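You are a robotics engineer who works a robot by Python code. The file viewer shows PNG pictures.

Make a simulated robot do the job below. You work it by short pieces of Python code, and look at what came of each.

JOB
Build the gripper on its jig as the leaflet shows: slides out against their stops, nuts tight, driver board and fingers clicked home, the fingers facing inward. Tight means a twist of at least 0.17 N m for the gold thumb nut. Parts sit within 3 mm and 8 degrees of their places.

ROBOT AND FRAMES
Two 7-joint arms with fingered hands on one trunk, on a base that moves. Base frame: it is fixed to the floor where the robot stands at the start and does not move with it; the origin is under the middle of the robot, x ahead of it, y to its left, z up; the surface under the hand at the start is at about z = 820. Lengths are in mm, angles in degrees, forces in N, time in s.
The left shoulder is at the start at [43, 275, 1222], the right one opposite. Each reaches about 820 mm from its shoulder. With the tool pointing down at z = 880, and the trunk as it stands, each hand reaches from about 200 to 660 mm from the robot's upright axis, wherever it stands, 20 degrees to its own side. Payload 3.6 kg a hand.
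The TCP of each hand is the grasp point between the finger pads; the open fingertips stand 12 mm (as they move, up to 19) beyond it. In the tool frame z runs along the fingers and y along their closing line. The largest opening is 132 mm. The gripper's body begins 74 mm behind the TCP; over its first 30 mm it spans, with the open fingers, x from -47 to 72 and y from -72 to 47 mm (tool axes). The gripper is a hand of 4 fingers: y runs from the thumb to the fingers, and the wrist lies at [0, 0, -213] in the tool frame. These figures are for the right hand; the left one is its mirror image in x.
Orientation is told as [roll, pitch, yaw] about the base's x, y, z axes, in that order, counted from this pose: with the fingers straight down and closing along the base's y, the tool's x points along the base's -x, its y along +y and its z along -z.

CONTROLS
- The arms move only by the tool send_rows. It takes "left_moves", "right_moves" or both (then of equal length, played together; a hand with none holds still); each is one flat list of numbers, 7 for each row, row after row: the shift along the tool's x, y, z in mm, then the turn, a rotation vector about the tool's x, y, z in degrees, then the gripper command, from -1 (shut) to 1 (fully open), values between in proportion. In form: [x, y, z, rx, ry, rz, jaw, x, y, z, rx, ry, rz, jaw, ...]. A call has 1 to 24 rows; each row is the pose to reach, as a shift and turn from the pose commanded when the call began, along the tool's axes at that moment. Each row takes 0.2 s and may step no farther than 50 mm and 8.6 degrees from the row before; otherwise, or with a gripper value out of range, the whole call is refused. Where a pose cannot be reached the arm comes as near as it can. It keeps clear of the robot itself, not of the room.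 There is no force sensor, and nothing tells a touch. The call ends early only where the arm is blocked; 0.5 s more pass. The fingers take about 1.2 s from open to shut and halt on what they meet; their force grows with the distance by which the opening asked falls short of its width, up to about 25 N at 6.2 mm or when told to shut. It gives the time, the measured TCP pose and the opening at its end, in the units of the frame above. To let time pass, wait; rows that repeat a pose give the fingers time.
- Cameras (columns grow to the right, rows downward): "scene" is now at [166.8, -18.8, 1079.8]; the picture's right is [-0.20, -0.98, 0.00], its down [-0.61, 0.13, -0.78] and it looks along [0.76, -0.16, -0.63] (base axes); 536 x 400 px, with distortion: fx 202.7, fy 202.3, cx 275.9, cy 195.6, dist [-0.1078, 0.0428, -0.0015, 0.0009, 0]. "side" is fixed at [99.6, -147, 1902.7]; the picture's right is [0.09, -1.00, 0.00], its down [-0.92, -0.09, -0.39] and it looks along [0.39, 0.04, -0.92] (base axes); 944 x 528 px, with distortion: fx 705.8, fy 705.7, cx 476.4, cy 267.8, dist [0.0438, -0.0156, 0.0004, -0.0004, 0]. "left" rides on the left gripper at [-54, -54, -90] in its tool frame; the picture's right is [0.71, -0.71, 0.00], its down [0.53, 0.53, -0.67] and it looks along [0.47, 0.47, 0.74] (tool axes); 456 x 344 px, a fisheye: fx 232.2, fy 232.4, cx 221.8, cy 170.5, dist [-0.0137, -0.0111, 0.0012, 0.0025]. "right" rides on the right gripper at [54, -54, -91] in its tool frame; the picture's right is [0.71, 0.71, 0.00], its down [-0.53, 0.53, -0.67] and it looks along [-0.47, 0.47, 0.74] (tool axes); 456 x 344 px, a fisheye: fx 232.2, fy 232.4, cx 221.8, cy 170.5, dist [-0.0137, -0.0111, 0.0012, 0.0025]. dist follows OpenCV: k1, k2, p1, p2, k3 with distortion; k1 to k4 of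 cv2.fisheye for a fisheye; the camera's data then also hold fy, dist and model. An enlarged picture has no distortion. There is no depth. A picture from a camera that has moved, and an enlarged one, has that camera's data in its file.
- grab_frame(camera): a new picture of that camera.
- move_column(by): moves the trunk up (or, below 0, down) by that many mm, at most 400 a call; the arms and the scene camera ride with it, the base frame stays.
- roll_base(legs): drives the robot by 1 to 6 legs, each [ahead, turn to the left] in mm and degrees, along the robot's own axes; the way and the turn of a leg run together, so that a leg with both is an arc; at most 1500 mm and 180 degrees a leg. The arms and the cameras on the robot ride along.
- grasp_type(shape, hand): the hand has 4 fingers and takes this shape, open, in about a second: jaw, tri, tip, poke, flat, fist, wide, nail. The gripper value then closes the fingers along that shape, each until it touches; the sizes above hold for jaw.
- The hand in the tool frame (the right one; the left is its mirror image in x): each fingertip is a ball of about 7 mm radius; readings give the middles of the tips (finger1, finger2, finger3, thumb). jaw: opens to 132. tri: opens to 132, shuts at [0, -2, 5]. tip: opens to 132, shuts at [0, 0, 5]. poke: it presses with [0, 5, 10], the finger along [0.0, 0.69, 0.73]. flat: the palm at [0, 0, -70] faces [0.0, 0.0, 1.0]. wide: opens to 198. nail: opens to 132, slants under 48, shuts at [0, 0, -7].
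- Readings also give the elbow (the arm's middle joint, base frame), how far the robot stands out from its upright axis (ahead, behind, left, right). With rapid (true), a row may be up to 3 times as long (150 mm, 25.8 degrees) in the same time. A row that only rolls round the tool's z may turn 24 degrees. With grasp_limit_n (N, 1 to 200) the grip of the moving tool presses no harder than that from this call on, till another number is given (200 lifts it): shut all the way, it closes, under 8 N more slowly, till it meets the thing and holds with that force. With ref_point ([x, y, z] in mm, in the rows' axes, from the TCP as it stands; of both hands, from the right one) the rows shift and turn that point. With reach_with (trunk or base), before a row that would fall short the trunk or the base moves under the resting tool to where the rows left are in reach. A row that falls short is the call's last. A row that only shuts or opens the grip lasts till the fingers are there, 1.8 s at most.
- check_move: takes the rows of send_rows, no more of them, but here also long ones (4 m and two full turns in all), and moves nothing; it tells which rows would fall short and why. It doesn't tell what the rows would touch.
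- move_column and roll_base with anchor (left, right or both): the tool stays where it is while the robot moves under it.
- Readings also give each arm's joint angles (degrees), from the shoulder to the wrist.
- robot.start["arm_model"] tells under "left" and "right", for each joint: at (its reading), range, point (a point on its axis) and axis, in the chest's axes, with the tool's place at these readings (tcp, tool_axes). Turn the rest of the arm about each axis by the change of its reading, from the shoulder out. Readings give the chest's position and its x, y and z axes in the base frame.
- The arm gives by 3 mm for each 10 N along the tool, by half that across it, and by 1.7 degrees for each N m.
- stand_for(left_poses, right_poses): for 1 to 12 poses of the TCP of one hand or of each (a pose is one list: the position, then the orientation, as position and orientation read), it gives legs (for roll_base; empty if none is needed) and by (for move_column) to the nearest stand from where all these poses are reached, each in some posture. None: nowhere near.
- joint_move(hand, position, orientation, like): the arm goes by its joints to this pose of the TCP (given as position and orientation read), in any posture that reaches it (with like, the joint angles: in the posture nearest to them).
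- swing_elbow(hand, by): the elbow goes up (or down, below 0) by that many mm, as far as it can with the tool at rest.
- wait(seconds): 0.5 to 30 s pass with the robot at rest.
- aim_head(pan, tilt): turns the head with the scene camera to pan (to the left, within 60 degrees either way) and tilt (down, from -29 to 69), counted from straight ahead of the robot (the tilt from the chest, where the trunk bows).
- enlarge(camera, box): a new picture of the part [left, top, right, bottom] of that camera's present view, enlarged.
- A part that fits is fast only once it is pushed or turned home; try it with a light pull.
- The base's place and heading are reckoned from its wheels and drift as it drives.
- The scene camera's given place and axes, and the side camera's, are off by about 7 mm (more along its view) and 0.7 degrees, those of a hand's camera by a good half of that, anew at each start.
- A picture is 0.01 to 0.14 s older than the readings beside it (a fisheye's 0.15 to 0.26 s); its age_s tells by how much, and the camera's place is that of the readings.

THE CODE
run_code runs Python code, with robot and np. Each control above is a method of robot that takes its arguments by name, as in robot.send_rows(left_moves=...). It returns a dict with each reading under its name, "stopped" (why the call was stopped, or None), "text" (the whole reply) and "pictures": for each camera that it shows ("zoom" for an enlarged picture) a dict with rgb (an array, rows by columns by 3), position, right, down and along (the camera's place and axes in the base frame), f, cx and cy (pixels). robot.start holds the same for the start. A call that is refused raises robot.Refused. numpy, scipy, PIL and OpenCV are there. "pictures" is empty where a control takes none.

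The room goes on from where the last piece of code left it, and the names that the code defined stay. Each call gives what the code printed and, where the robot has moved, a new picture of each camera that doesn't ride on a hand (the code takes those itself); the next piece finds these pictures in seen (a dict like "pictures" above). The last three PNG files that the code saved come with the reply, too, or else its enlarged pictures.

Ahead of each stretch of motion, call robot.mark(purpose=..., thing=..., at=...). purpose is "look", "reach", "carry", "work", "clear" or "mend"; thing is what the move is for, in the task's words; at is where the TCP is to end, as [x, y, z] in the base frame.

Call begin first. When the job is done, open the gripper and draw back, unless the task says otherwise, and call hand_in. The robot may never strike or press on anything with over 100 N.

Request:
begin()

```text
The code runs in /workdir/runs/start0.
t: 0.0
left_position: [444.3, 107.1, 1164.1]
left_orientation: [0.0, -0.1, -0.1]
left_grip_width: 131.9
left_shape: jaw
left_fingertips: [[-72.7, 0.0, 4.6], [0.0, 73.1, 5.4], [72.9, 0.3, 4.7], [-0.4, -72.3, 5.3]]
left_joint angles: [103.3, 44.3, -69.8, 91.1, -71.1, 99.0, -19.1]
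left_elbow: [322.6, 365.8, 1326.1]
right_position: [368.5, -310.9, 1086.2]
right_orientation: [0.1, 0.0, 0.0]
right_grip_width: 131.8
right_shape: jaw
right_fingertips: [[72.6, -0.2, 5.4], [-0.1, 72.0, 5.1], [-71.1, 0.2, 5.4], [-0.4, -72.5, 4.8]]
right_joint angles: [67.0, 78.2, -45.5, 122.6, -78.0, 100.8, 150.9]
right_elbow: [205.0, -542.5, 1242.8]
trunk travel left (down, up): [-475.0, 201.0]
robot x, y, heading: [5.2, 0.9, 0.0]
stands out: [525.0, 256.0, 427.0, 611.0]
chest position: [4.1, 0.6, 1199.3]
chest axes: [[0.9999, 0.0, -0.0157], [0.0, 1.0, 0.0], [0.0157, 0.0, 0.9999]]
head pan, tilt: [-11.7, 38.7]
at 0 s; pictures: scene, side
```

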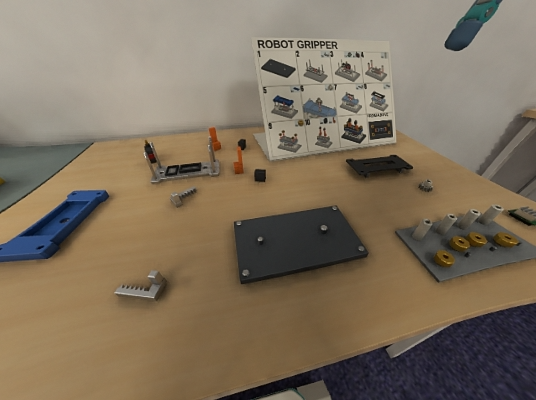

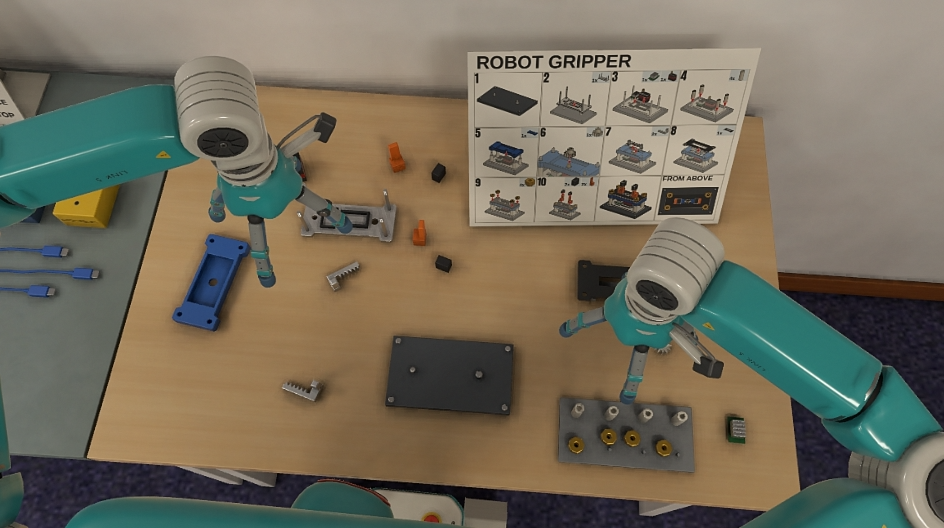

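```python
from PIL import Image
import numpy as np
print(robot.start.keys())
print(robot.start['pictures'].keys())
for k,v in robot.start['pictures'].items():
    print(k,{a:b for a,b in v.items() if a!='rgb'})
r=robot.enlarge(camera='side',box=[465,40,765,230])
print(r['text'])
z=r['pictures']['zoom']; print(z['rgb'].shape,{a:b for a,b in z.items() if a!='rgb'})
Image.fromarray(z['rgb']).save('leaf_side.png')
r=robot.enlarge(camera='scene',box=[250,30,405,165])
z=r['pictures']['zoom']; print(z['rgb'].shape)
Image.fromarray(z['rgb']).save('leaf_scene.png')
```

```text
dict_keys(['stopped', 'text', 't', 'left_position', 'left_orientation', 'left_grip_width', 'left_shape', 'left_fingertips', 'left_joint angles', 'left_elbow', 'right_position', 'right_orientation', 'right_grip_width', 'right_shape', 'right_fingertips', 'right_joint angles', 'right_elbow', 'trunk travel left (down, up)', 'robot x, y, heading', 'stands out', 'chest position', 'chest axes', 'head pan, tilt', 'pictures', 'arm_model'])
dict_keys(['scene', 'right', 'left', 'side'])
scene {'position': array([ 166.8,  -18.8, 1079.8]), 'right': array([-2.030e-01, -9.792e-01,  2.000e-04]), 'down': array([-0.6126,  0.1269, -0.7801]), 'along': array([ 0.7639, -0.1585, -0.6256]), 'f': 202.7, 'cx': 275.9, 'cy': 195.6, 'fy': 202.3, 'dist': array([-0.1078,  0.0428, -0.0015,  0.0009,  0.    ]), 'model': 'radial', 'age_s': 0.014}
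right {'position': array([ 316.5, -366.6, 1176.5]), 'right': array([-0.7069,  0.7073,  0.001 ]), 'down': array([0.5268, 0.5257, 0.6679]), 'along': array([ 0.4719,  0.4727, -0.7442]), 'f': 232.2, 'cx': 221.8, 'cy': 170.5, 'fy': 232.4, 'dist': array([-0.0137, -0.0111,  0.0012,  0.0025]), 'model': 'fisheye', 'age_s': 0.199}
left {'position': array([ 498.3,   53.2, 1255.4]), 'right': array([-7.075e-01, -7.067e-01, -2.000e-04]), 'down': array([-0.5258,  0.5264,  0.6682]), 'along': array([-0.4721,  0.4728, -0.744 ]), 'f': 232.2, 'cx': 221.8, 'cy': 170.5, 'fy': 232.4, 'dist': array([-0.0137, -0.0111,  0.0012,  0.0025]), 'model': 'fisheye', 'age_s': 0.213}
side {'position': array([  99.6, -147. , 1902.7]), 'right': array([ 0.0949, -0.9955,  0.    ]), 'down': array([-0.9165, -0.0874, -0.3904]), 'along': array([ 0.3886,  0.037 , -0.9207]), 'f': 705.8, 'cx': 476.4, 'cy': 267.8, 'fy': 705.7, 'dist': array([ 0.0438, -0.0156,  0.0004, -0.0004,  0.    ]), 'model': 'radial', 'age_s': 0.031}
2.76 times; it has an f, cx and cy of its own
(523, 944, 3) {'position': array([  99.6, -147. , 1902.7]), 'right': array([ 0.0949, -0.9955,  0.    ]), 'down': array([-0.9165, -0.0874, -0.3904]), 'along': array([ 0.3886,  0.037 , -0.9207]), 'f': 1950.1, 'cx': 91.4, 'cy': 626.9, 'age_s': 0.031}
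(396, 536, 3)
at 0 s; pictures: leaf_side.png, leaf_scene.png
```

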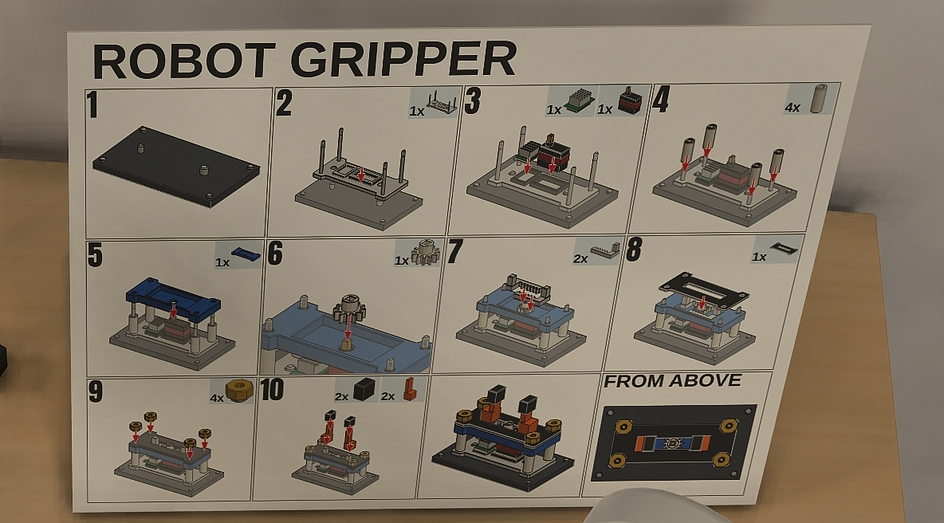

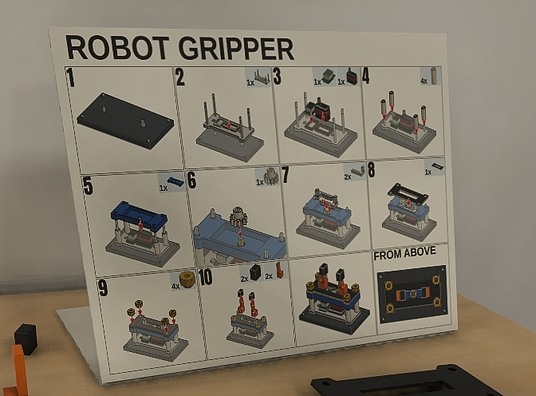

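```python
def zoom(cam,box,name=None):
    r=robot.enlarge(camera=cam,box=[float(b) for b in box])
    z=r['pictures']['zoom']
    if name: Image.fromarray(z['rgb']).save(name)
    return z
z=zoom('side',[470,65,610,128],'a.png')
z=zoom('side',[608,65,755,128],'b.png')
z=zoom('side',[470,120,610,180],'c.png')
```

```text
at 0 s; pictures: a.png, b.png, c.png
```

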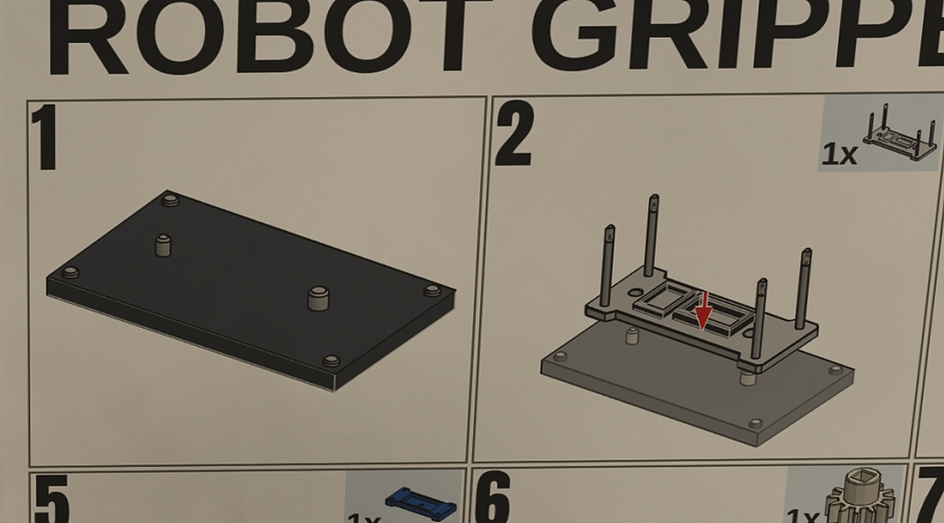

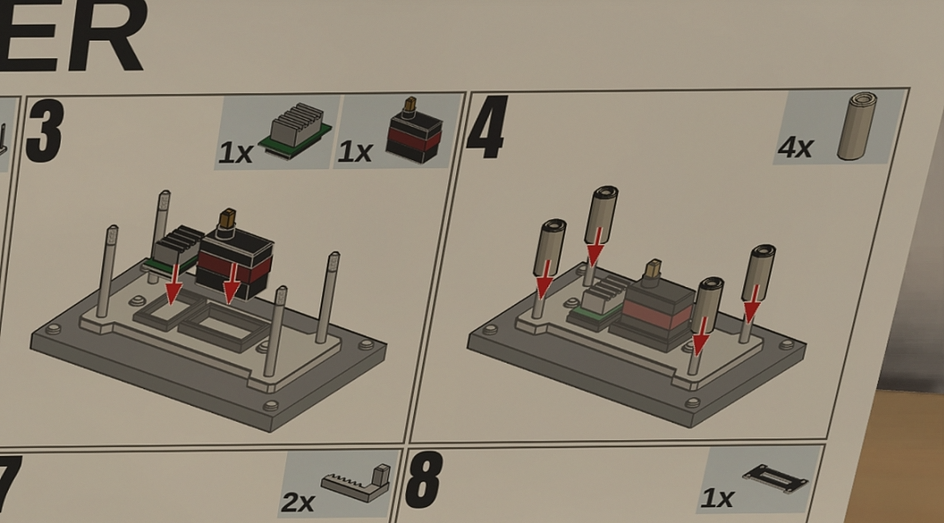

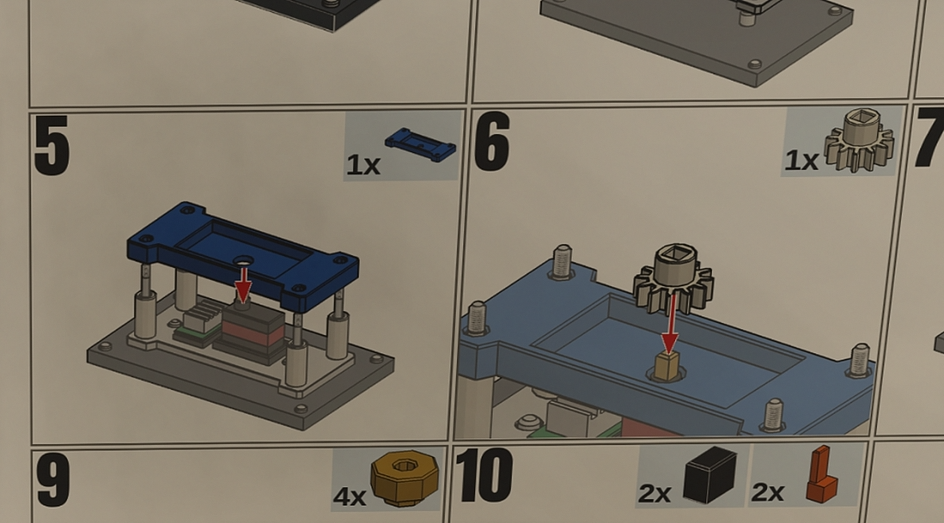

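```python
z=zoom('side',[600,120,745,180],'a.png')
z=zoom('side',[468,170,605,226],'b.png')
z=zoom('side',[595,170,730,226],'c.png')
```

```text
at 0 s; pictures: a.png, b.png, c.png
```

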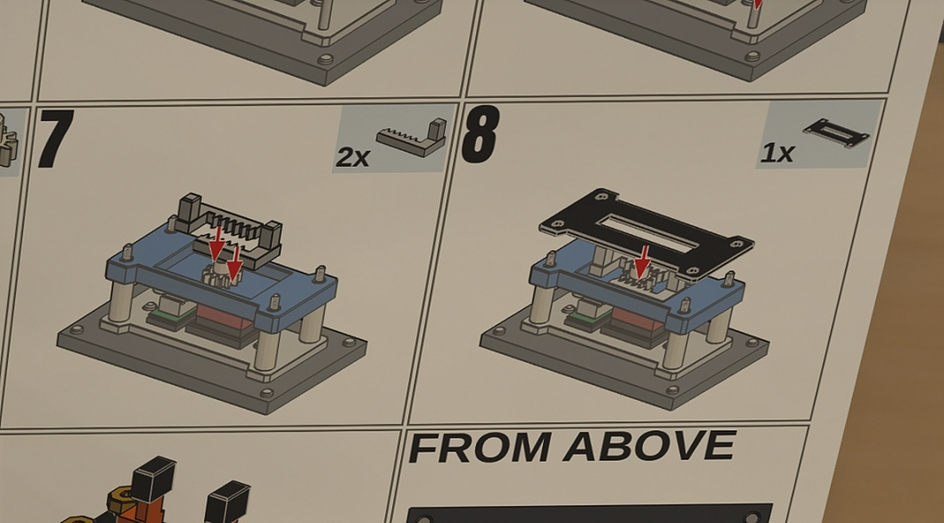

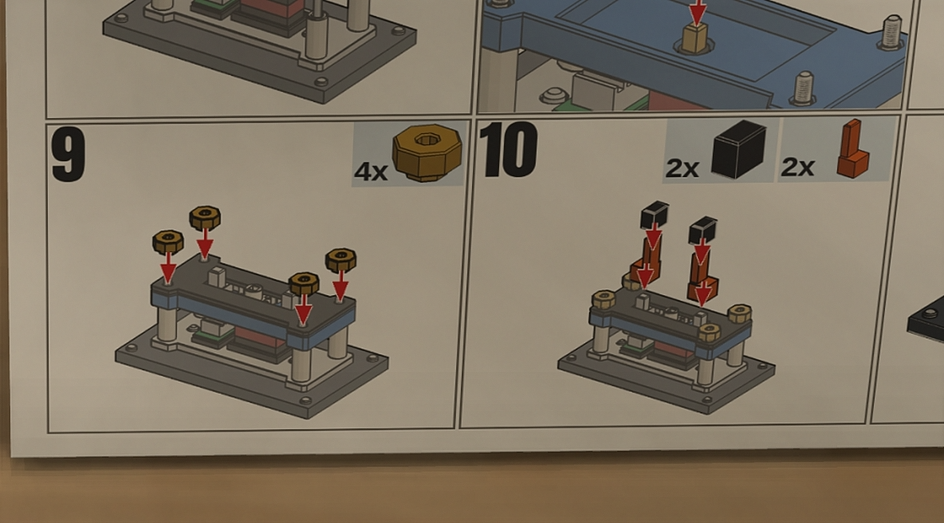

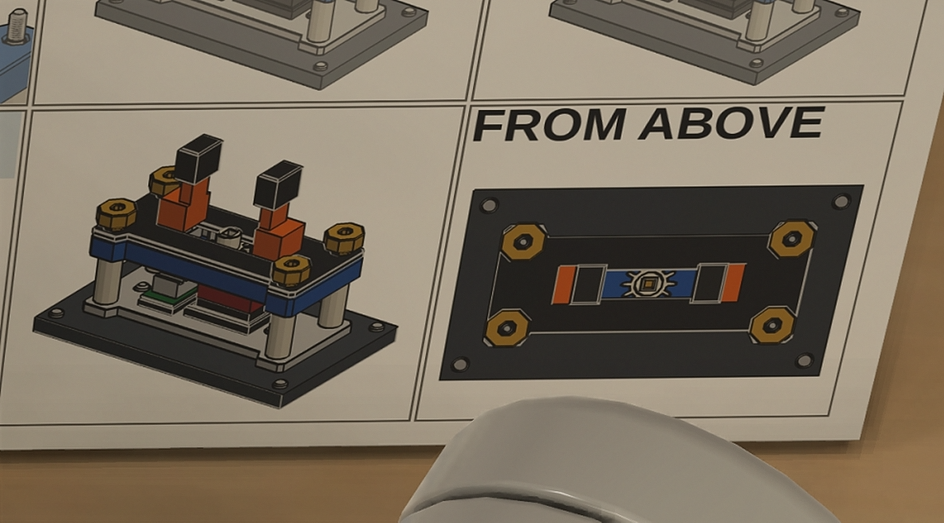

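```python
z=zoom('side',[375,325,530,420],'a.png')
z=zoom('side',[280,125,470,245],'b.png')
z=zoom('side',[550,385,760,480],'c.png')
```

```text
at 0 s; pictures: a.png, b.png, c.png
```

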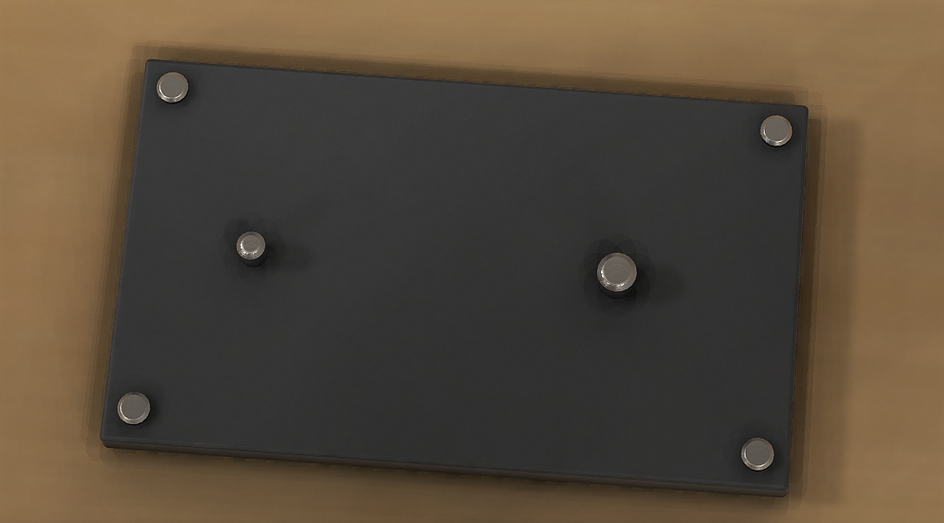

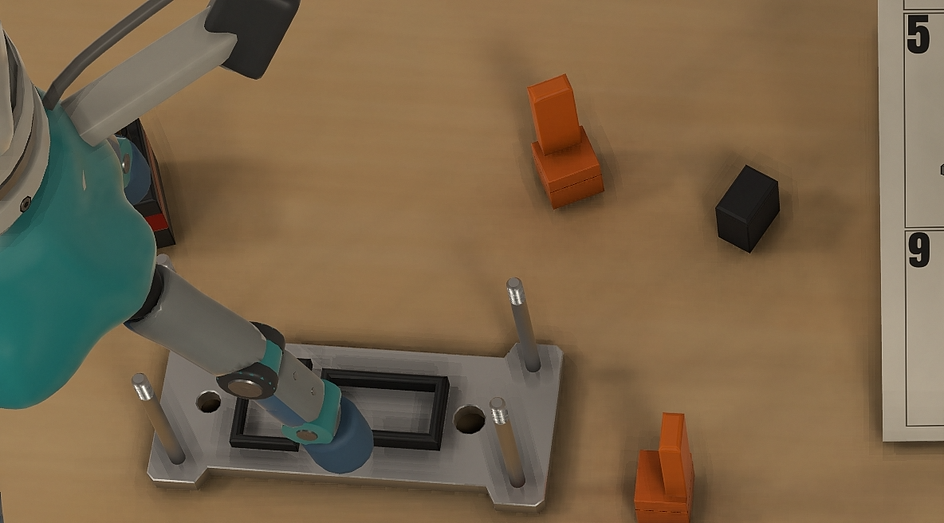

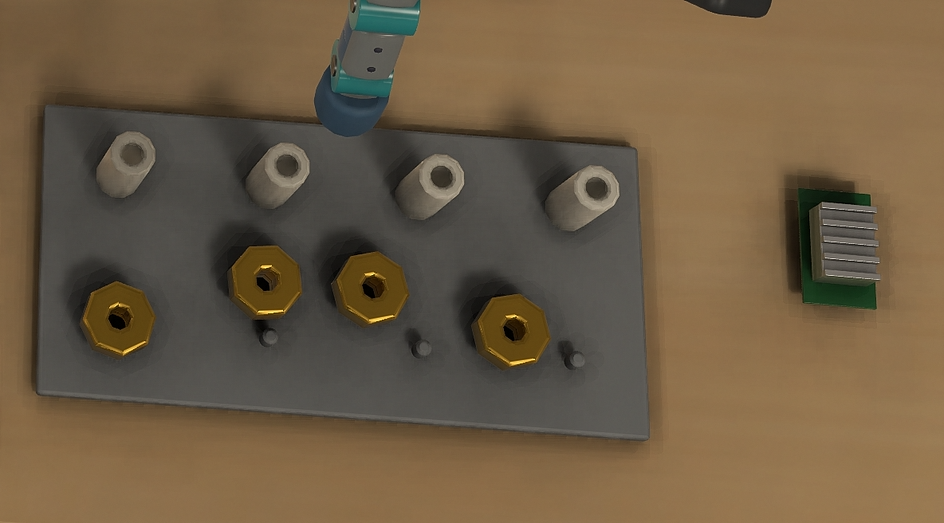

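```python
z=zoom('scene',[135,120,280,215],'a.png')
z=zoom('scene',[225,195,375,290],'b.png')
z=zoom('scene',[390,170,536,285],'c.png')
```

```text
at 0 s; pictures: a.png, b.png, c.png
```

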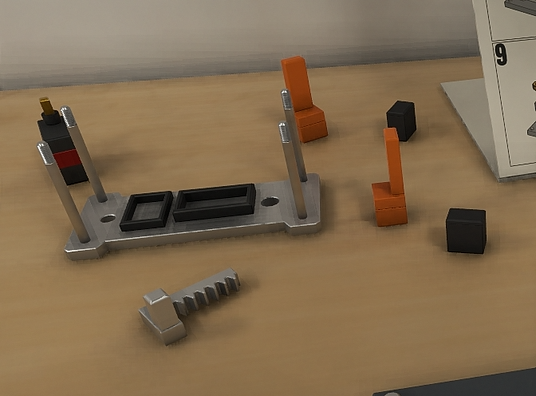

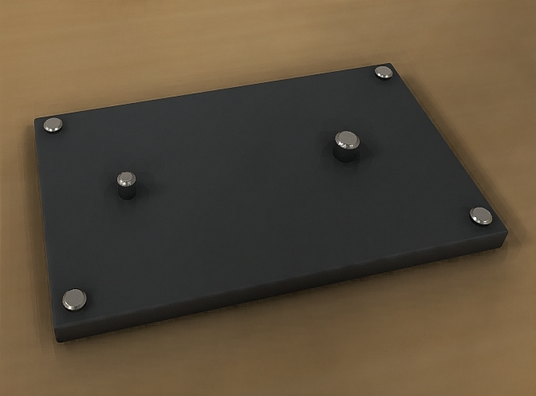

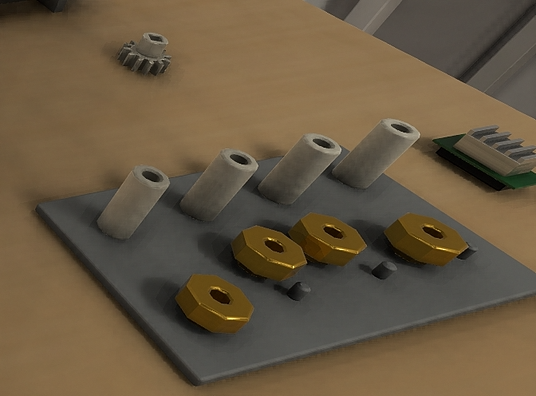

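```python
for c in ['left','right']:
    r=robot.grab_frame(camera=c)
    p=r['pictures'][c]
    Image.fromarray(p['rgb']).resize((912,688),Image.LANCZOS).save(c+'.png')
print(robot.start['arm_model'])
```

```text
{'left': {'at': [103.25, 44.29, -69.8, 91.09, -71.14, 98.99, -19.06], 'range': [[-66.0, 170.0], [-23.0, 147.0], [-147.0, 147.0], [2.0, 144.0], [-164.0, 164.0], [-115.0, 115.0], [-172.0, 172.0]], 'point': [[18.9, 214.6, 1.5], [38.5, 275.3, 25.1], [119.6, 310.4, 56.0], [318.6, 365.3, 133.1], [373.5, 289.7, 157.7], [436.2, 106.9, 189.4], [437.1, 106.9, 134.4]], 'axis': [[0.0003, -0.9553, -0.2955], [-0.2301, -0.2876, 0.9297], [-0.8662, -0.3748, -0.3303], [0.369, -0.0343, -0.9288], [-0.3202, 0.9334, -0.1617], [0.9449, 0.3269, 0.0154], [-0.0164, 0.0002, 0.9999]], 'slides': [False, False, False, False, False, False, False], 'tcp': [439.7, 106.8, -23.5], 'tool_axes': [[-0.9999, -0.0003, -0.0164], [-0.0003, 1.0, -0.0002], [0.0164, -0.0002, -0.9999]]}, 'right': {'at': [67.0, 78.23, -45.49, 122.57, -77.96, 100.85, 150.9], 'range': [[-66.0, 170.0], [-23.0, 147.0], [-147.0, 147.0], [2.0, 144.0], [-164.0, 164.0], [-115.0, 115.0], [-172.0, 172.0]], 'point': [[18.9, -214.5, 1.5], [37.4, -279.0, 13.2], [79.1, -362.4, 20.5], [201.2, -544.1, 45.9], [269.2, -479.9, 70.3], [362.2, -311.8, 108.6], [363.0, -311.8, 53.6]], 'axis': [[-0.0003, -0.9553, 0.2955], [-0.3899, -0.2721, -0.8798], [0.4457, -0.8918, 0.0782], [-0.2868, -0.0595, 0.9561], [0.4747, 0.8581, 0.1958], [-0.8737, 0.4864, -0.0136], [0.0157, 0.0002, -0.9999]], 'slides': [False, False, False, False, False, False, False], 'tcp': [365.5, -311.8, -104.3], 'tool_axes': [[-0.9999, 0.0, -0.0157], [0.0, 1.0, 0.0002], [0.0157, 0.0002, -0.9999]]}}
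at 0 s; pictures: left.png, right.png
```

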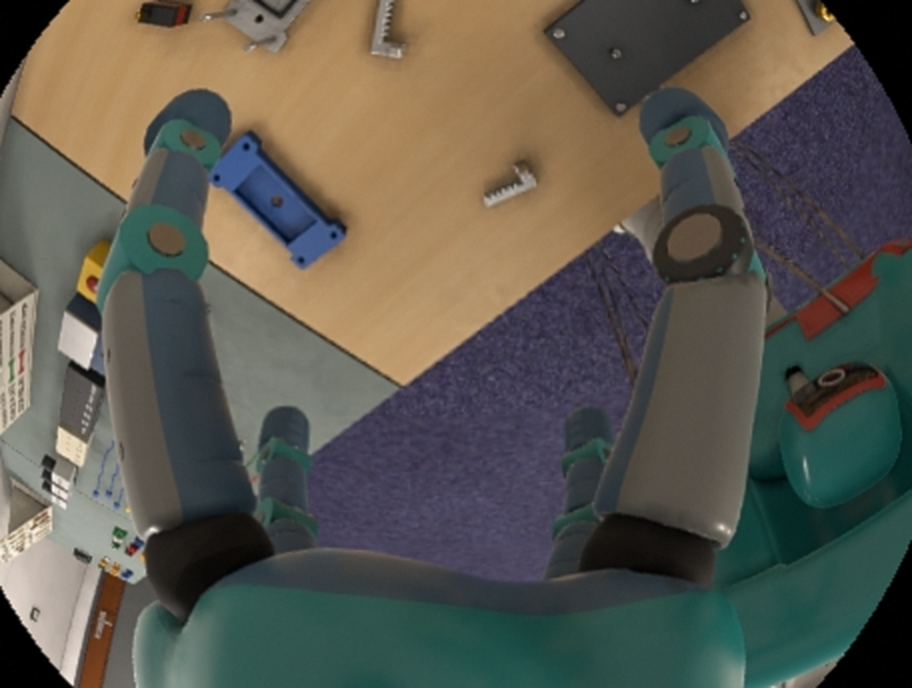

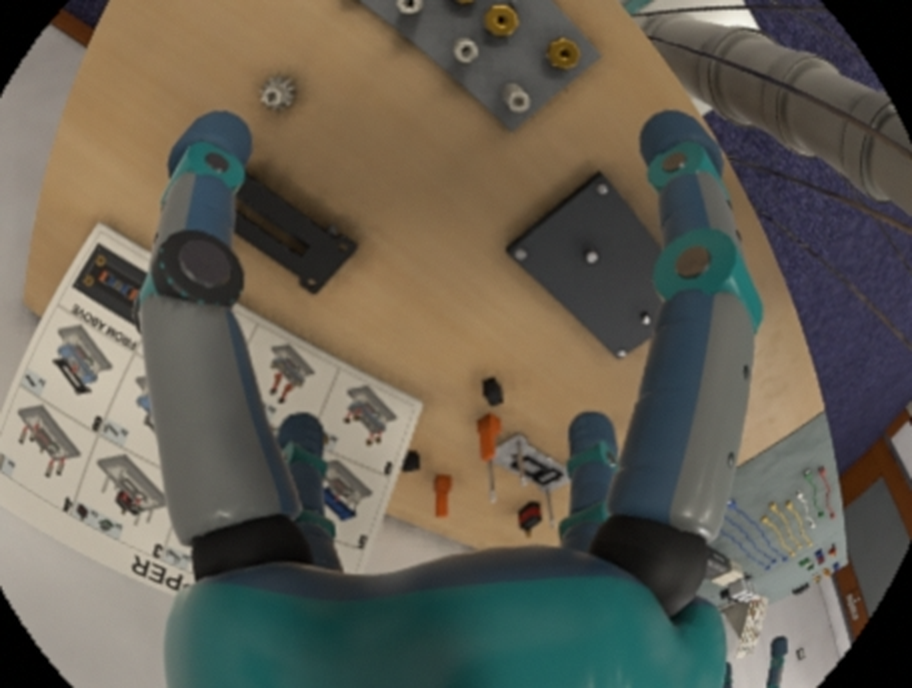

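```python
import time,os
lib=r'''
import numpy as np, cv2, pickle
from PIL import Image, ImageDraw
from scipy.spatial.transform import Rotation as Rot
from scipy.optimize import least_squares
R0=np.diag([-1.,1,-1])
def ori2R(o): return Rot.from_euler('xyz',o,degrees=True).as_matrix()@R0
def R2ori(R): return Rot.from_matrix(R@R0).as_euler('xyz',degrees=True)
def Rz(a): return Rot.from_euler('z',a,degrees=True).as_matrix()
def Rv(v): return Rot.from_rotvec(np.asarray(v,float),degrees=True).as_matrix()
def camR(p):
    M=np.array([p['right'],p['down'],p['along']],float).T
    U,S,Vt=np.linalg.svd(M); return U@Vt
def proj_c(p,Xc):
    Xc=np.atleast_2d(Xc); f=p['f']; fy=p.get('fy',f); m=p.get('model',None)
    if m=='fisheye':
        r=np.hypot(Xc[:,0],Xc[:,1])+1e-12; th=np.arctan2(r,Xc[:,2]); k=p['dist']
        td=th*(1+k[0]*th**2+k[1]*th**4+k[2]*th**6+k[3]*th**8)
        x=Xc[:,0]/r*td; y=Xc[:,1]/r*td
    else:
        x=Xc[:,0]/Xc[:,2]; y=Xc[:,1]/Xc[:,2]
        if m=='radial':
            k1,k2,p1,p2,k3=p['dist']; r2=x*x+y*y; g=1+k1*r2+k2*r2**2+k3*r2**3
            x,y=x*g+2*p1*x*y+p2*(r2+2*x*x), y*g+p1*(r2+2*y*y)+2*p2*x*y
    return np.stack([f*x+p['cx'],fy*y+p['cy']],1)
def ray_c(p,uv):
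    uv=np.atleast_2d(np.asarray(uv,float)); f=p['f']; fy=p.get('fy',f); m=p.get('model',None)
    x=(uv[:,0]-p['cx'])/f; y=(uv[:,1]-p['cy'])/fy
    if m=='fisheye':
        td=np.hypot(x,y)+1e-12; th=td.copy(); k=p['dist']
        for i in range(20): th=td/(1+k[0]*th**2+k[1]*th**4+k[2]*th**6+k[3]*th**8)
        d=np.stack([x/td*np.sin(th),y/td*np.sin(th),np.cos(th)],1)
    else:
        if m=='radial':
            k1,k2,p1,p2,k3=p['dist']; x0,y0=x.copy(),y.copy()
            for i in range(40):
                r2=x*x+y*y; g=1+k1*r2+k2*r2**2+k3*r2**3
                x,y=(x0-2*p1*x*y-p2*(r2+2*x*x))/g,(y0-p1*(r2+2*y*y)-2*p2*x*y)/g
        d=np.stack([x,y,np.ones_like(x)],1)
    return d/np.linalg.norm(d,axis=1,keepdims=True)
'''
open('lib.py','w').write(lib); exec(lib)
np.set_printoptions(precision=2,suppress=True,linewidth=160)
def onz(p,uv,z):
    d=ray_c(p,uv)@camR(p).T; o=np.array(p['position'],float)
    return o+d*((z-o[2])/d[:,2])[:,None]
S=robot.start['pictures']['side']
for n,uv,z in [('jig',(451,375),830),('dowelL',(413,370),840),('dowelR',(479,374),840),('base',(348,220),826),('servo',(298,165),840),('blue',(211,282),830),('rackA',(343,275),826),('rackB',(302,390),826),('fingA',(397,162),830),('fingB',(419,237),830),('padA',(438,172),830),('padB',(443,263),830),('cover',(610,281),826),('pinion',(664,347),830),('board',(736,429),830),('sp1',(578,408),850),('sp4',(682,415),850),('nut1',(576,444),835),('nut4',(663,447),835),('leafL',(470,226),820),('leafR',(717,224),820),('tableBL',(86,458),820),('tableBR',(800,507),820)]:
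    print(n,onz(S,uv,z)[0])
z=zoom('side',[150,225,370,340],'a.png')
z=zoom('side',[255,340,390,420],'b.png')
z=zoom('scene',[335,140,445,205],'c.png')
```

```text
jig [369.07 -81.82 830.  ]
dowelL [368.86 -23.37 840.  ]
dowelR [ 372.18 -125.06  840.  ]
base [621.37 122.35 826.  ]
servo [711.84 222.46 840.  ]
blue [486.49 323.54 830.  ]
rackA [520.42 113.78 826.  ]
rackB [325.46 143.85 826.  ]
fingA [740.52  54.44 830.  ]
fingB [599.23  -2.46 830.  ]
padA [727.33 -19.69 830.  ]
padB [555.73 -48.   830.  ]
cover [ 551.48 -324.28  826.  ]
pinion [ 445.86 -410.07  830.  ]
board [ 328.71 -515.11  830.  ]
sp1 [ 332.35 -277.    850.  ]
sp4 [ 337.11 -430.37  850.  ]
nut1 [ 282.1  -277.85  835.  ]
nut4 [ 290.44 -405.57  835.  ]
leafL [632.82 -85.21 820.  ]
leafR [ 676.24 -503.74  820.  ]
tableBL [198.5  441.09 820.  ]
tableBR [ 228.15 -603.49  820.  ]
at 0 s; pictures: a.png, b.png, c.png
```

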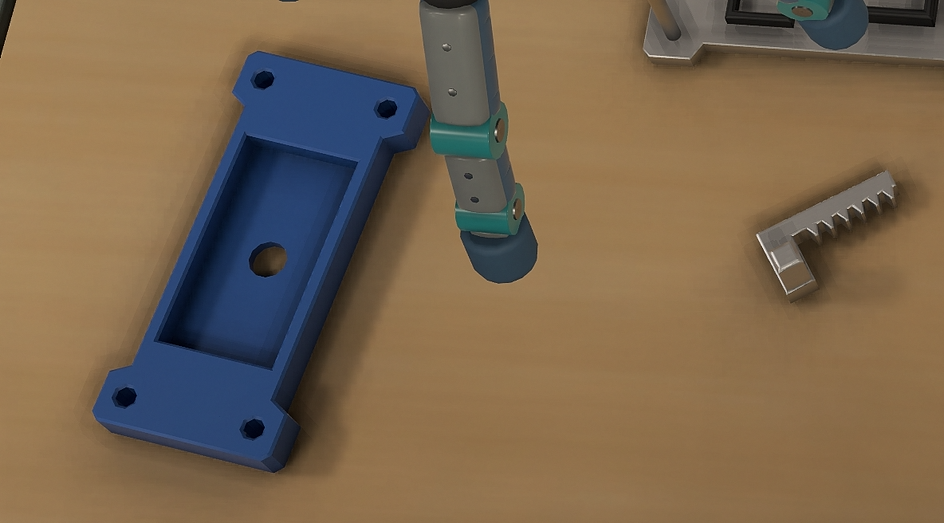

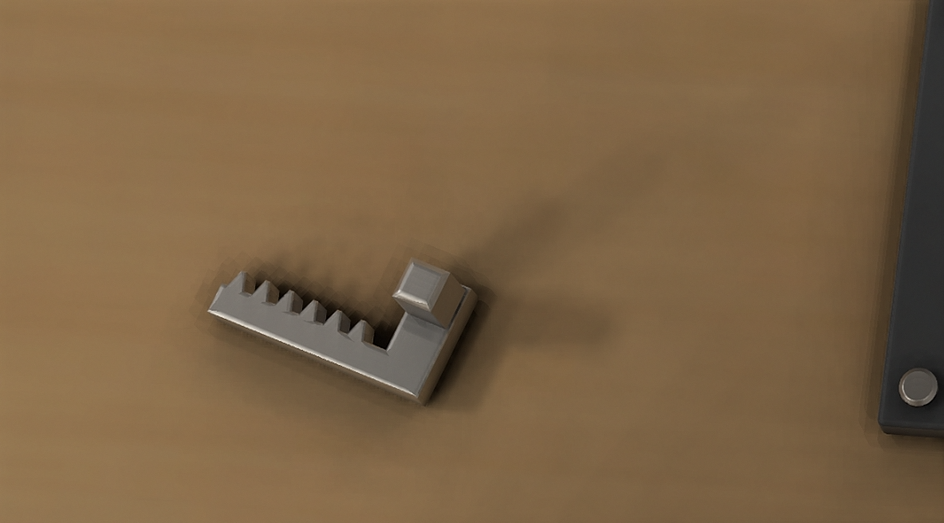

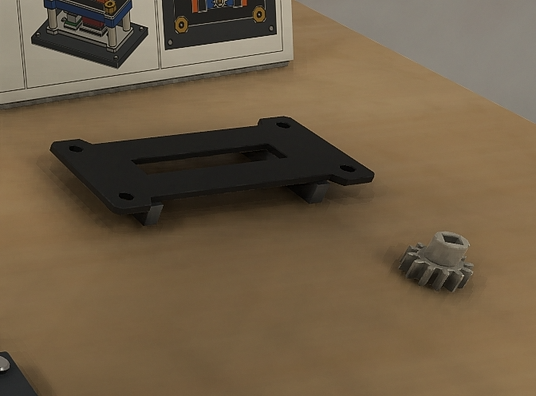

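```python
def q(l=None,r=None):
    kw={}
    if l: kw['left_poses']=l
    if r: kw['right_poses']=r
    try:
        a=robot.stand_for(**kw); print(a['text'])
    except Exception as e: print('ERR',e)
q(l=[[712,222,850,0,0,0]])
q(l=[[740,54,850,0,0,0]])
q(l=[[727,-20,835,0,0,0]])
q(r=[[727,-20,835,0,0,0]])
q(l=[[621,122,830,0,0,90]])
q(l=[[621,122,830,0,0,-90]])
q(l=[[712,222,850,0,0,0],[740,54,850,0,0,0],[727,-20,835,0,0,0],[621,122,830,0,0,0],[370,-80,850,0,0,0],[370,-80,960,0,0,0],[325,143,830,0,0,0]],r=[[370,-80,850,0,0,0],[370,-140,950,0,0,0],[328,-515,835,0,0,0],[282,-278,835,0,0,0],[551,-324,835,0,0,0]])
z=zoom('side',[250,440,560,528],'a.png')
z=zoom('left',[330,100,456,300],'b.png'); print({a:b for a,b in z.items() if a!='rgb'})
z=zoom('right',[270,0,456,130],'c.png')
```

```text
legs: [[75.0, 0.0], [0.0, -30.0]]
by: -100.0
legs: [[0.0, -60.0]]
by: -100.0
legs: [[0.0, -63.4], [167.7, 0.0], [0.0, 33.4]]
by: -100.0
legs: [[0.0, 45.0], [106.1, 0.0], [0.0, -15.0]]
by: -100.0
legs: [[0.0, -45.0], [106.1, 0.0], [0.0, 30.0]]
by: 0.0
legs: [[0.0, -45.0], [106.1, 0.0], [0.0, 30.0]]
by: 0.0
legs: None
by: None
{'position': array([ 498.3,   53.2, 1255.4]), 'right': array([-0.71, -0.71, -0.  ]), 'down': array([-0.53,  0.53,  0.67]), 'along': array([-0.47,  0.47, -0.74]), 'f': 170.0, 'cx': 91.3, 'cy': 91.3, 'age_s': 0.213}
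at 0 s; pictures: scene, side, a.png, b.png, c.png
```

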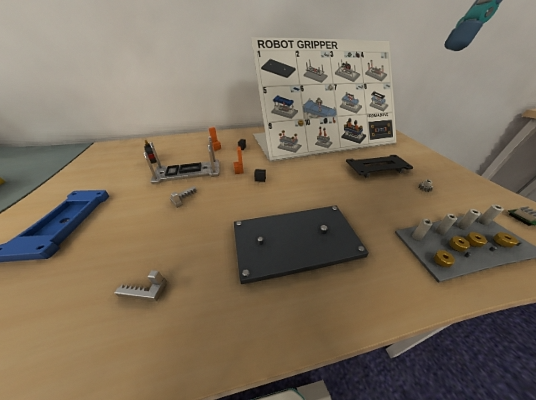

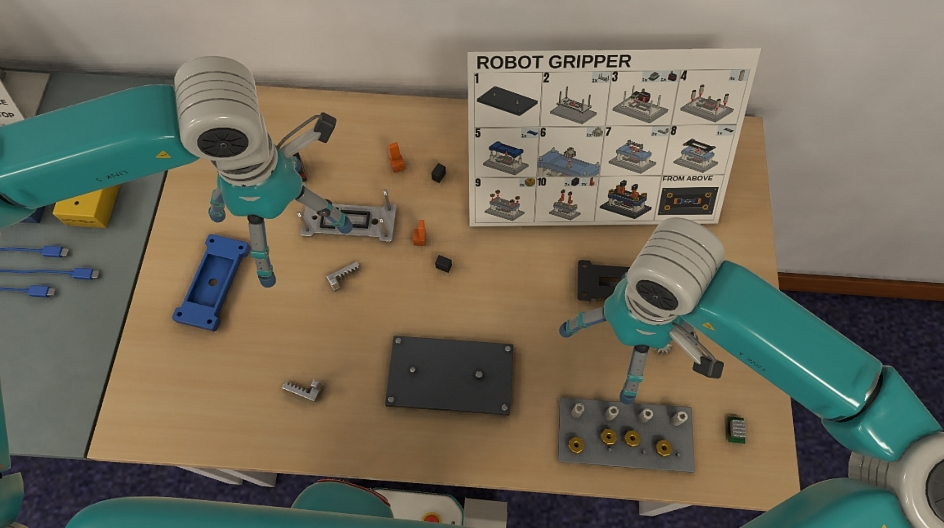

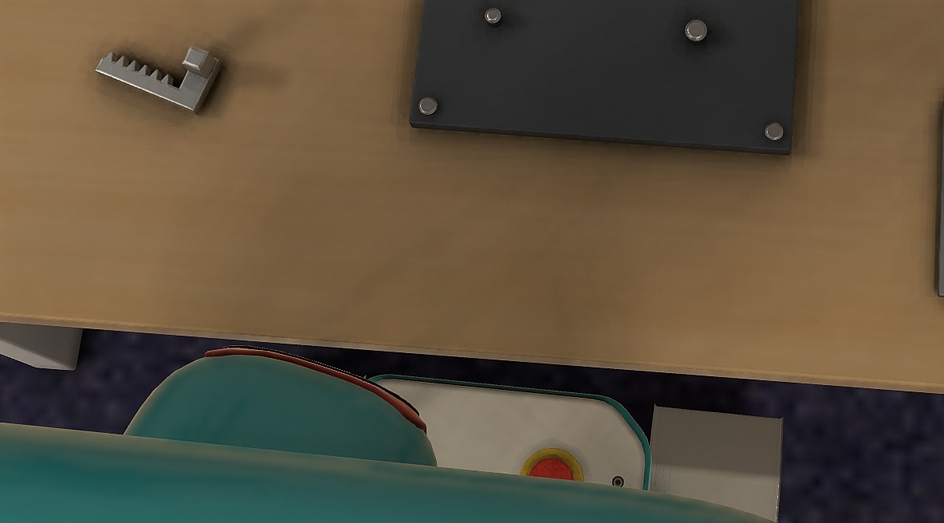

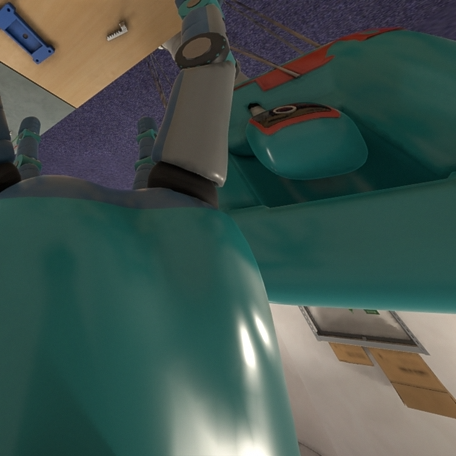

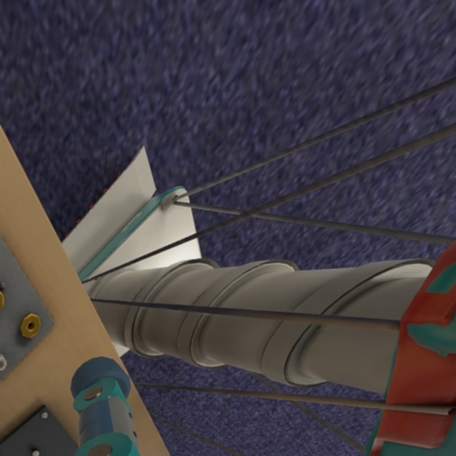

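```python
lib2=r'''
AM=robot.start['arm_model']
def fk(hand,q,full=False):
    m=AM[hand]; R=np.eye(3); t=np.zeros(3); pts=[];axs=[]
    for i in range(7):
        a=np.array(m['axis'][i]); a=a/np.linalg.norm(a); p=np.array(m['point'][i])
        pts.append(R@p+t); axs.append(R@a)
        Ri=Rv(a*(q[i]-m['at'][i])); ti=p-Ri@p
        t=R@ti+t; R=R@Ri
    P=R@np.array(m['tcp'])+t; T=R@np.array(m['tool_axes']).T
    return (P,T,np.array(pts),np.array(axs)) if full else (P,T)
def ik(hand,P,R,q0,chest=None,w=0.002,margin=2):
    cp,cR=chest if chest is not None else (np.array(ST['chest position']),np.array(ST['chest axes']).T)
    Pc=cR.T@(np.array(P)-cp); Rc=cR.T@R
    rg=np.array(AM[hand]['range']); lo=rg[:,0]+margin; hi=rg[:,1]-margin
    q0=np.clip(np.array(q0,float),lo+.01,hi-.01)
    def f(q):
        p,T=fk(hand,q); return np.r_[p-Pc,Rot.from_matrix(T@Rc.T).as_rotvec(degrees=True)*3,w*(q-q0)]
    s=least_squares(f,q0,bounds=(lo,hi))
    return s.x,np.linalg.norm(s.fun[:3]),np.linalg.norm(s.fun[3:6])/3
def rel(P0,Ra,P,R):
    return np.r_[Ra.T@(np.array(P)-P0),Rot.from_matrix(Ra.T@R).as_rotvec(degrees=True)]
'''
open('lib2.py','w').write(lib2); exec(lib2)
ST=robot.start
def chk(hand,P,o):
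    P0=np.array(ST[hand+'_position']);Ra=ori2R(ST[hand+'_orientation'])
    row=list(map(float,rel(P0,Ra,P,ori2R(o))))+[1]
    r=robot.check_move(**{hand+'_moves':row}); print(hand,P,o,'->',r['text'])
chk('left',[712,222,850],[0,0,0])
chk('left',[740,54,850],[0,0,0])
chk('left',[727,-20,835],[0,0,0])
chk('right',[727,-20,835],[0,0,0])
chk('left',[621,122,830],[0,0,0])
chk('left',[621,122,830],[0,0,90])
chk('left',[621,122,830],[0,0,-90])
chk('left',[370,-80,840],[0,0,-90])
chk('left',[370,-80,840],[0,0,90])
chk('left',[370,-80,840],[0,0,0])
chk('right',[370,-80,840],[0,0,0])
chk('right',[370,-80,840],[0,0,90])
chk('right',[370,-80,840],[0,0,-90])
chk('right',[328,-515,835],[0,0,0])
for h in ['left','right']:
    P,T,pts,axs=fk(h,AM[h]['at'],True); print(h,P,pts)
```

```text
left [712, 222, 850] [0, 0, 0] -> left hand would fall short: row 1 (row 1: the arm is stretched; short by 117.0 mm and 0.0 degrees; no clear posture reaches the last pose from here; it does with the base 100.0 mm ahead and 0.0 to the left and the trunk moved by -150.0; with reach_with the robot looks for a place from which the rows are in reach)
left fingertips at the last pose, as now bent (base frame): [[784.0, 222.0, 847.0], [710.0, 295.0, 848.0], [638.0, 222.0, 848.0], [711.0, 149.0, 848.0]]
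left [740, 54, 850] [0, 0, 0] -> left hand would fall short: row 1 (row 1: the arm is stretched; short by 183.0 mm and 0.0 degrees; no clear posture reaches the last pose from here; it does with the base 200.0 mm ahead and 0.0 to the left and the trunk moved by -150.0; with reach_with the robot looks for a place from which the rows are in reach)
left fingertips at the last pose, as now bent (base frame): [[812.0, 54.0, 848.0], [739.0, 127.0, 848.0], [666.0, 54.0, 848.0], [739.0, -19.0, 848.0]]
left [727, -20, 835] [0, 0, 0] -> left hand would fall short: row 1 (row 1: the arm is stretched; short by 204.0 mm and 0.0 degrees; no clear posture reaches the last pose from here; it does with the base 200.0 mm ahead and 0.0 to the left and the trunk moved by -150.0; with reach_with the robot looks for a place from which the rows are in reach)
left fingertips at the last pose, as now bent (base frame): [[799.0, -20.0, 833.0], [726.0, 53.0, 833.0], [653.0, -20.0, 833.0], [726.0, -93.0, 833.0]]
right [727, -20, 835] [0, 0, 0] -> right hand would fall short: row 1 (row 1: the arm is stretched; short by 162.0 mm and 0.0 degrees; no clear posture reaches the last pose from here; it does with the base 200.0 mm ahead and 0.0 to the left and the trunk moved by -150.0; with reach_with the robot looks for a place from which the rows are in reach)
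right fingertips at the last pose, as now bent (base frame): [[654.0, -21.0, 831.0], [726.0, 51.0, 831.0], [798.0, -21.0, 831.0], [726.0, -94.0, 831.0]]
left [621, 122, 830] [0, 0, 0] -> left hand would fall short: row 1 (row 1: the arm is stretched; short by 27.0 mm and 0.0 degrees; the last pose is in reach with the trunk moved by -100.0 mm; with reach_with the robot looks for a place from which the rows are in reach)
left fingertips at the last pose, as now bent (base frame): [[693.0, 122.0, 828.0], [620.0, 195.0, 828.0], [547.0, 122.0, 828.0], [620.0, 49.0, 828.0]]
left [621, 122, 830] [0, 0, 90] -> left hand would fall short: row 1 (row 1: the arm is stretched; short by 27.0 mm and 6.0 degrees; the last pose is in reach with the trunk moved by -100.0 mm; with reach_with the robot looks for a place from which the rows are in reach)
left fingertips at the last pose, as now bent (base frame): [[620.0, 195.0, 828.0], [547.0, 122.0, 828.0], [620.0, 49.0, 828.0], [693.0, 122.0, 828.0]]
left [621, 122, 830] [0, 0, -90] -> left hand would fall short: row 1 (row 1: the arm is stretched; short by 27.0 mm and 6.0 degrees; the last pose is in reach with the trunk moved by -100.0 mm; with reach_with the robot looks for a place from which the rows are in reach)
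left fingertips at the last pose, as now bent (base frame): [[620.0, 49.0, 828.0], [693.0, 122.0, 828.0], [620.0, 195.0, 828.0], [547.0, 122.0, 828.0]]
left [370, -80, 840] [0, 0, -90] -> every row is in reach
left fingertips at the last pose, as now bent (base frame): [[369.0, -153.0, 838.0], [442.0, -80.0, 838.0], [369.0, -7.0, 838.0], [296.0, -81.0, 838.0]]
left [370, -80, 840] [0, 0, 90] -> every row is in reach
left fingertips at the last pose, as now bent (base frame): [[369.0, -7.0, 838.0], [296.0, -81.0, 838.0], [369.0, -153.0, 838.0], [442.0, -80.0, 838.0]]
left [370, -80, 840] [0, 0, 0] -> every row is in reach
left fingertips at the last pose, as now bent (base frame): [[442.0, -80.0, 838.0], [369.0, -7.0, 838.0], [296.0, -81.0, 838.0], [369.0, -153.0, 838.0]]
right [370, -80, 840] [0, 0, 0] -> every row is in reach
right fingertips at the last pose, as now bent (base frame): [[297.0, -81.0, 836.0], [369.0, -9.0, 836.0], [441.0, -81.0, 836.0], [369.0, -154.0, 836.0]]
right [370, -80, 840] [0, 0, 90] -> every row is in reach
right fingertips at the last pose, as now bent (base frame): [[369.0, -153.0, 836.0], [297.0, -81.0, 836.0], [369.0, -9.0, 836.0], [442.0, -81.0, 836.0]]
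right [370, -80, 840] [0, 0, -90] -> right hand would fall short: row 1 (row 1: joint 3, 7 at its end (1 is at the shoulder); short by 226.0 mm and 60.0 degrees; another posture of the arm reaches the last pose; with reach_with the robot looks for a place from which the rows are in reach)
right fingertips at the last pose, as now bent (base frame): [[369.0, -9.0, 836.0], [441.0, -81.0, 836.0], [369.0, -153.0, 836.0], [296.0, -81.0, 836.0]]
right [328, -515, 835] [0, 0, 0] -> every row is in reach
right fingertips at the last pose, as now bent (base frame): [[255.0, -516.0, 832.0], [327.0, -444.0, 831.0], [399.0, -516.0, 832.0], [327.0, -589.0, 832.0]]
left [439.7 106.8 -23.5] [[ 18.9 214.6   1.5]
 [ 38.5 275.3  25.1]
 [119.6 310.4  56. ]
 [318.6 365.3 133.1]
 [373.5 289.7 157.7]
 [436.2 106.9 189.4]
 [437.1 106.9 134.4]]
right [ 365.5 -311.8 -104.3] [[  18.9 -214.5    1.5]
 [  37.4 -279.    13.2]
 [  79.1 -362.4   20.5]
 [ 201.2 -544.1   45.9]
 [ 269.2 -479.9   70.3]
 [ 362.2 -311.8  108.6]
 [ 363.  -311.8   53.6]]
at 0 s; pictures: scene, side
```

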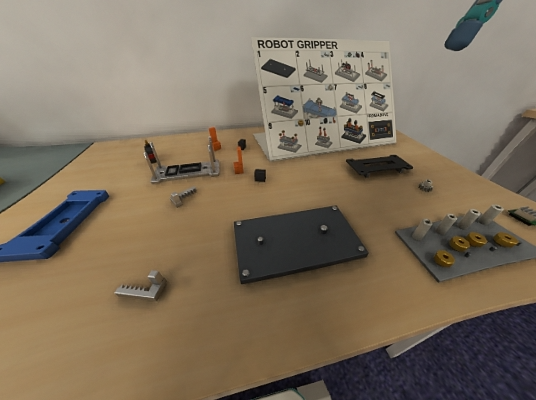

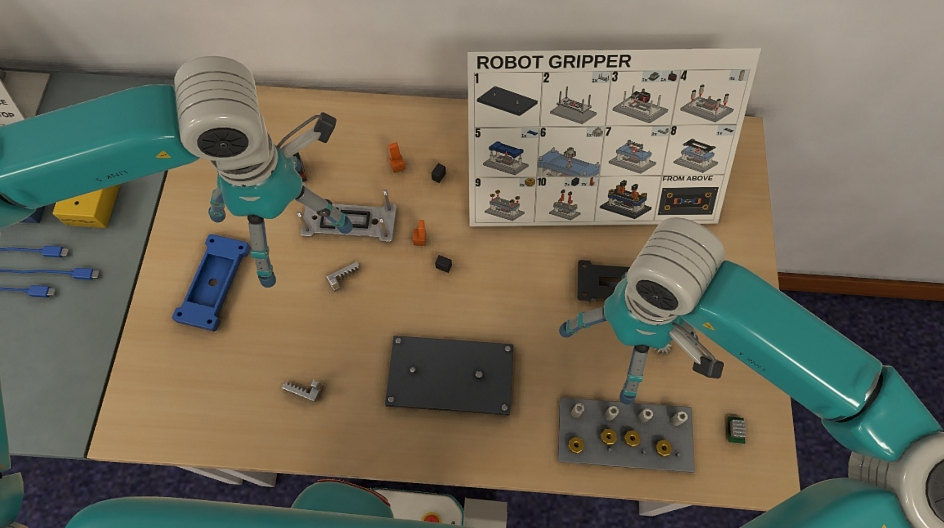

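```python
lib3=r'''
PICS={}
CAL={'side':np.zeros(6),'scene':np.zeros(6),'left':np.zeros(6),'right':np.zeros(6)}
# correction is in the camera's own axes: shift (mm), rotation vector (deg)
def pose_of(p,cal=None):
    c=(cal or CAL)[p['cam']]; R=camR(p); o=np.array(p['position'],float)
    o2=o+R@c[:3]; R2=R@Rv(c[3:])
    d=p.get('dpose')
    if d is not None: o2=o2+d[:3]; R2=Rv(d[3:])@R2
    return o2,R2
def proj(p,X,cal=None):
    o,R=pose_of(p,cal); return proj_c(p,(np.atleast_2d(np.asarray(X,float))-o)@R)
def ray(p,uv,cal=None):
    o,R=pose_of(p,cal); return o,ray_c(p,uv)@R.T
def onz(p,uv,z):
    o,d=ray(p,uv); return o+d*((z-o[2])/d[:,2])[:,None]
def tri(*obs):
    A=np.zeros((3,3));b=np.zeros(3);L=[]
    for p,uv in obs:
        if isinstance(p,str): p=PICS[p]
        o,d=ray(p,uv); d=d[0]; M=np.eye(3)-np.outer(d,d); A+=M; b+=M@o; L.append((o,M))
    X=np.linalg.solve(A,b); return X,np.array([np.linalg.norm(M@(X-o)) for o,M in L])
def keep(name,p,cam,r=None):
    p=dict(p); p['cam']=cam; p['name']=name
    s=r if (r is not None and 'left_position' in r) else ST
    p['st']={k:s[k] for k in s if k not in('pictures','text','arm_model')}
    PICS[name]=p; return p
def grab(name,cam):
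    r=robot.grab_frame(camera=cam); return keep(name,r['pictures'][cam],cam,r)
def zbox(name,cam,box):
    r=robot.enlarge(camera=cam,box=[float(b) for b in box]); return keep(name,r['pictures']['zoom'],cam,r)
def scaled(p,s):
    q=dict(p); h,w=p['rgb'].shape[:2]
    q['rgb']=cv2.resize(p['rgb'],(int(round(w*s)),int(round(h*s))),interpolation=cv2.INTER_CUBIC)
    q['f']=p['f']*s; q['fy']=p.get('fy',p['f'])*s; q['cx']=(p['cx']+.5)*s-.5; q['cy']=(p['cy']+.5)*s-.5
    return q
def zat(name,cam,P,mm,up=None):
    """enlarge round the world point P; mm = half width"""
    f=grab('_'+cam,cam); H,W=f['rgb'].shape[:2]
    o,R=pose_of(f); P=np.array(P,float); d=np.linalg.norm(P-o); uv=proj(f,P)[0]
    hw=mm/d*f['f']; hh=hw*H/W
    box=[max(0,uv[0]-hw),max(0,uv[1]-hh),min(W,uv[0]+hw),min(H,uv[1]+hh)]
    p=zbox(name,cam,box)
    if up is None: up=1 if cam=='side' else 2 if cam!='scene' else 1.75
    if up!=1: p=scaled(p,up); PICS[name]=p
    return p
def show(p,fn,lines=(),pts=(),gam=1.0,uvs=()):
    if isinstance(p,str): p=PICS[p]
    im=p['rgb']
    if gam!=1: im=(255*(im/255.)**gam).astype(np.uint8)
    im=np.ascontiguousarray(im).copy()
    cols=[(0,255,0),(255,0,255),(0,255,255),(255,255,0),(255,80,80),(120,160,255)]
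    for i,L in enumerate(lines):
        c=cols[0]
        if isinstance(L,tuple): L,k=L; c=cols[k]
        uv=proj(p,L); cv2.polylines(im,[np.round(np.clip(uv,-1e4,1e4)*16).astype(np.int32)],False,c,1,cv2.LINE_AA,4)
    uu=list(proj(p,pts)) if len(pts) else []
    for u in uu+list(uvs):
        x,y=np.round(np.clip(np.array(u),-1e4,1e4)*16).astype(int)
        cv2.line(im,(x-64,y),(x+64,y),(255,0,255),1,cv2.LINE_AA,4); cv2.line(im,(x,y-64),(x,y+64),(255,0,255),1,cv2.LINE_AA,4)
    if fn: Image.fromarray(im).save(fn)
    return im
def circ(c,r,R=np.eye(3),n=48):
    a=np.linspace(0,2*np.pi,n+1); return np.array(c,float)+np.stack([r*np.cos(a),r*np.sin(a),0*a],1)@R.T
'''
open('lib3.py','w').write(lib3); exec(lib3)
a=zat('sc_jig','scene',[370,-80,830],110); show(a,'a.png',gam=.7)
b=zat('si_jig','side',[370,-80,830],125); show(b,'b.png',gam=.7)
c=zat('r_jig','right',[370,-80,830],110); show(c,'c.png',gam=.7)
for p in (a,b,c): print(p['rgb'].shape,p['f'],p['cx'],p['cy'],p['along'])
r=robot.enlarge(camera='side',box=[400,300,450,350]); print(r.keys(), r['text'])
```

```text
(693, 938, 3) 1333.675 388.7 76.5 [ 0.76 -0.16 -0.63]
(523, 944, 3) 4157.9 627.6 -364.8 [ 0.39  0.04 -0.92]
(912, 912, 3) 1488.8 -193.5 672.3 [ 0.47  0.47 -0.74]
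dict_keys(['stopped', 'text', '10.48 times; it has an f, cx and cy of its own', 'pictures']) 10.48 times; it has an f, cx and cy of its own
at 0 s; pictures: a.png, b.png, c.png
```

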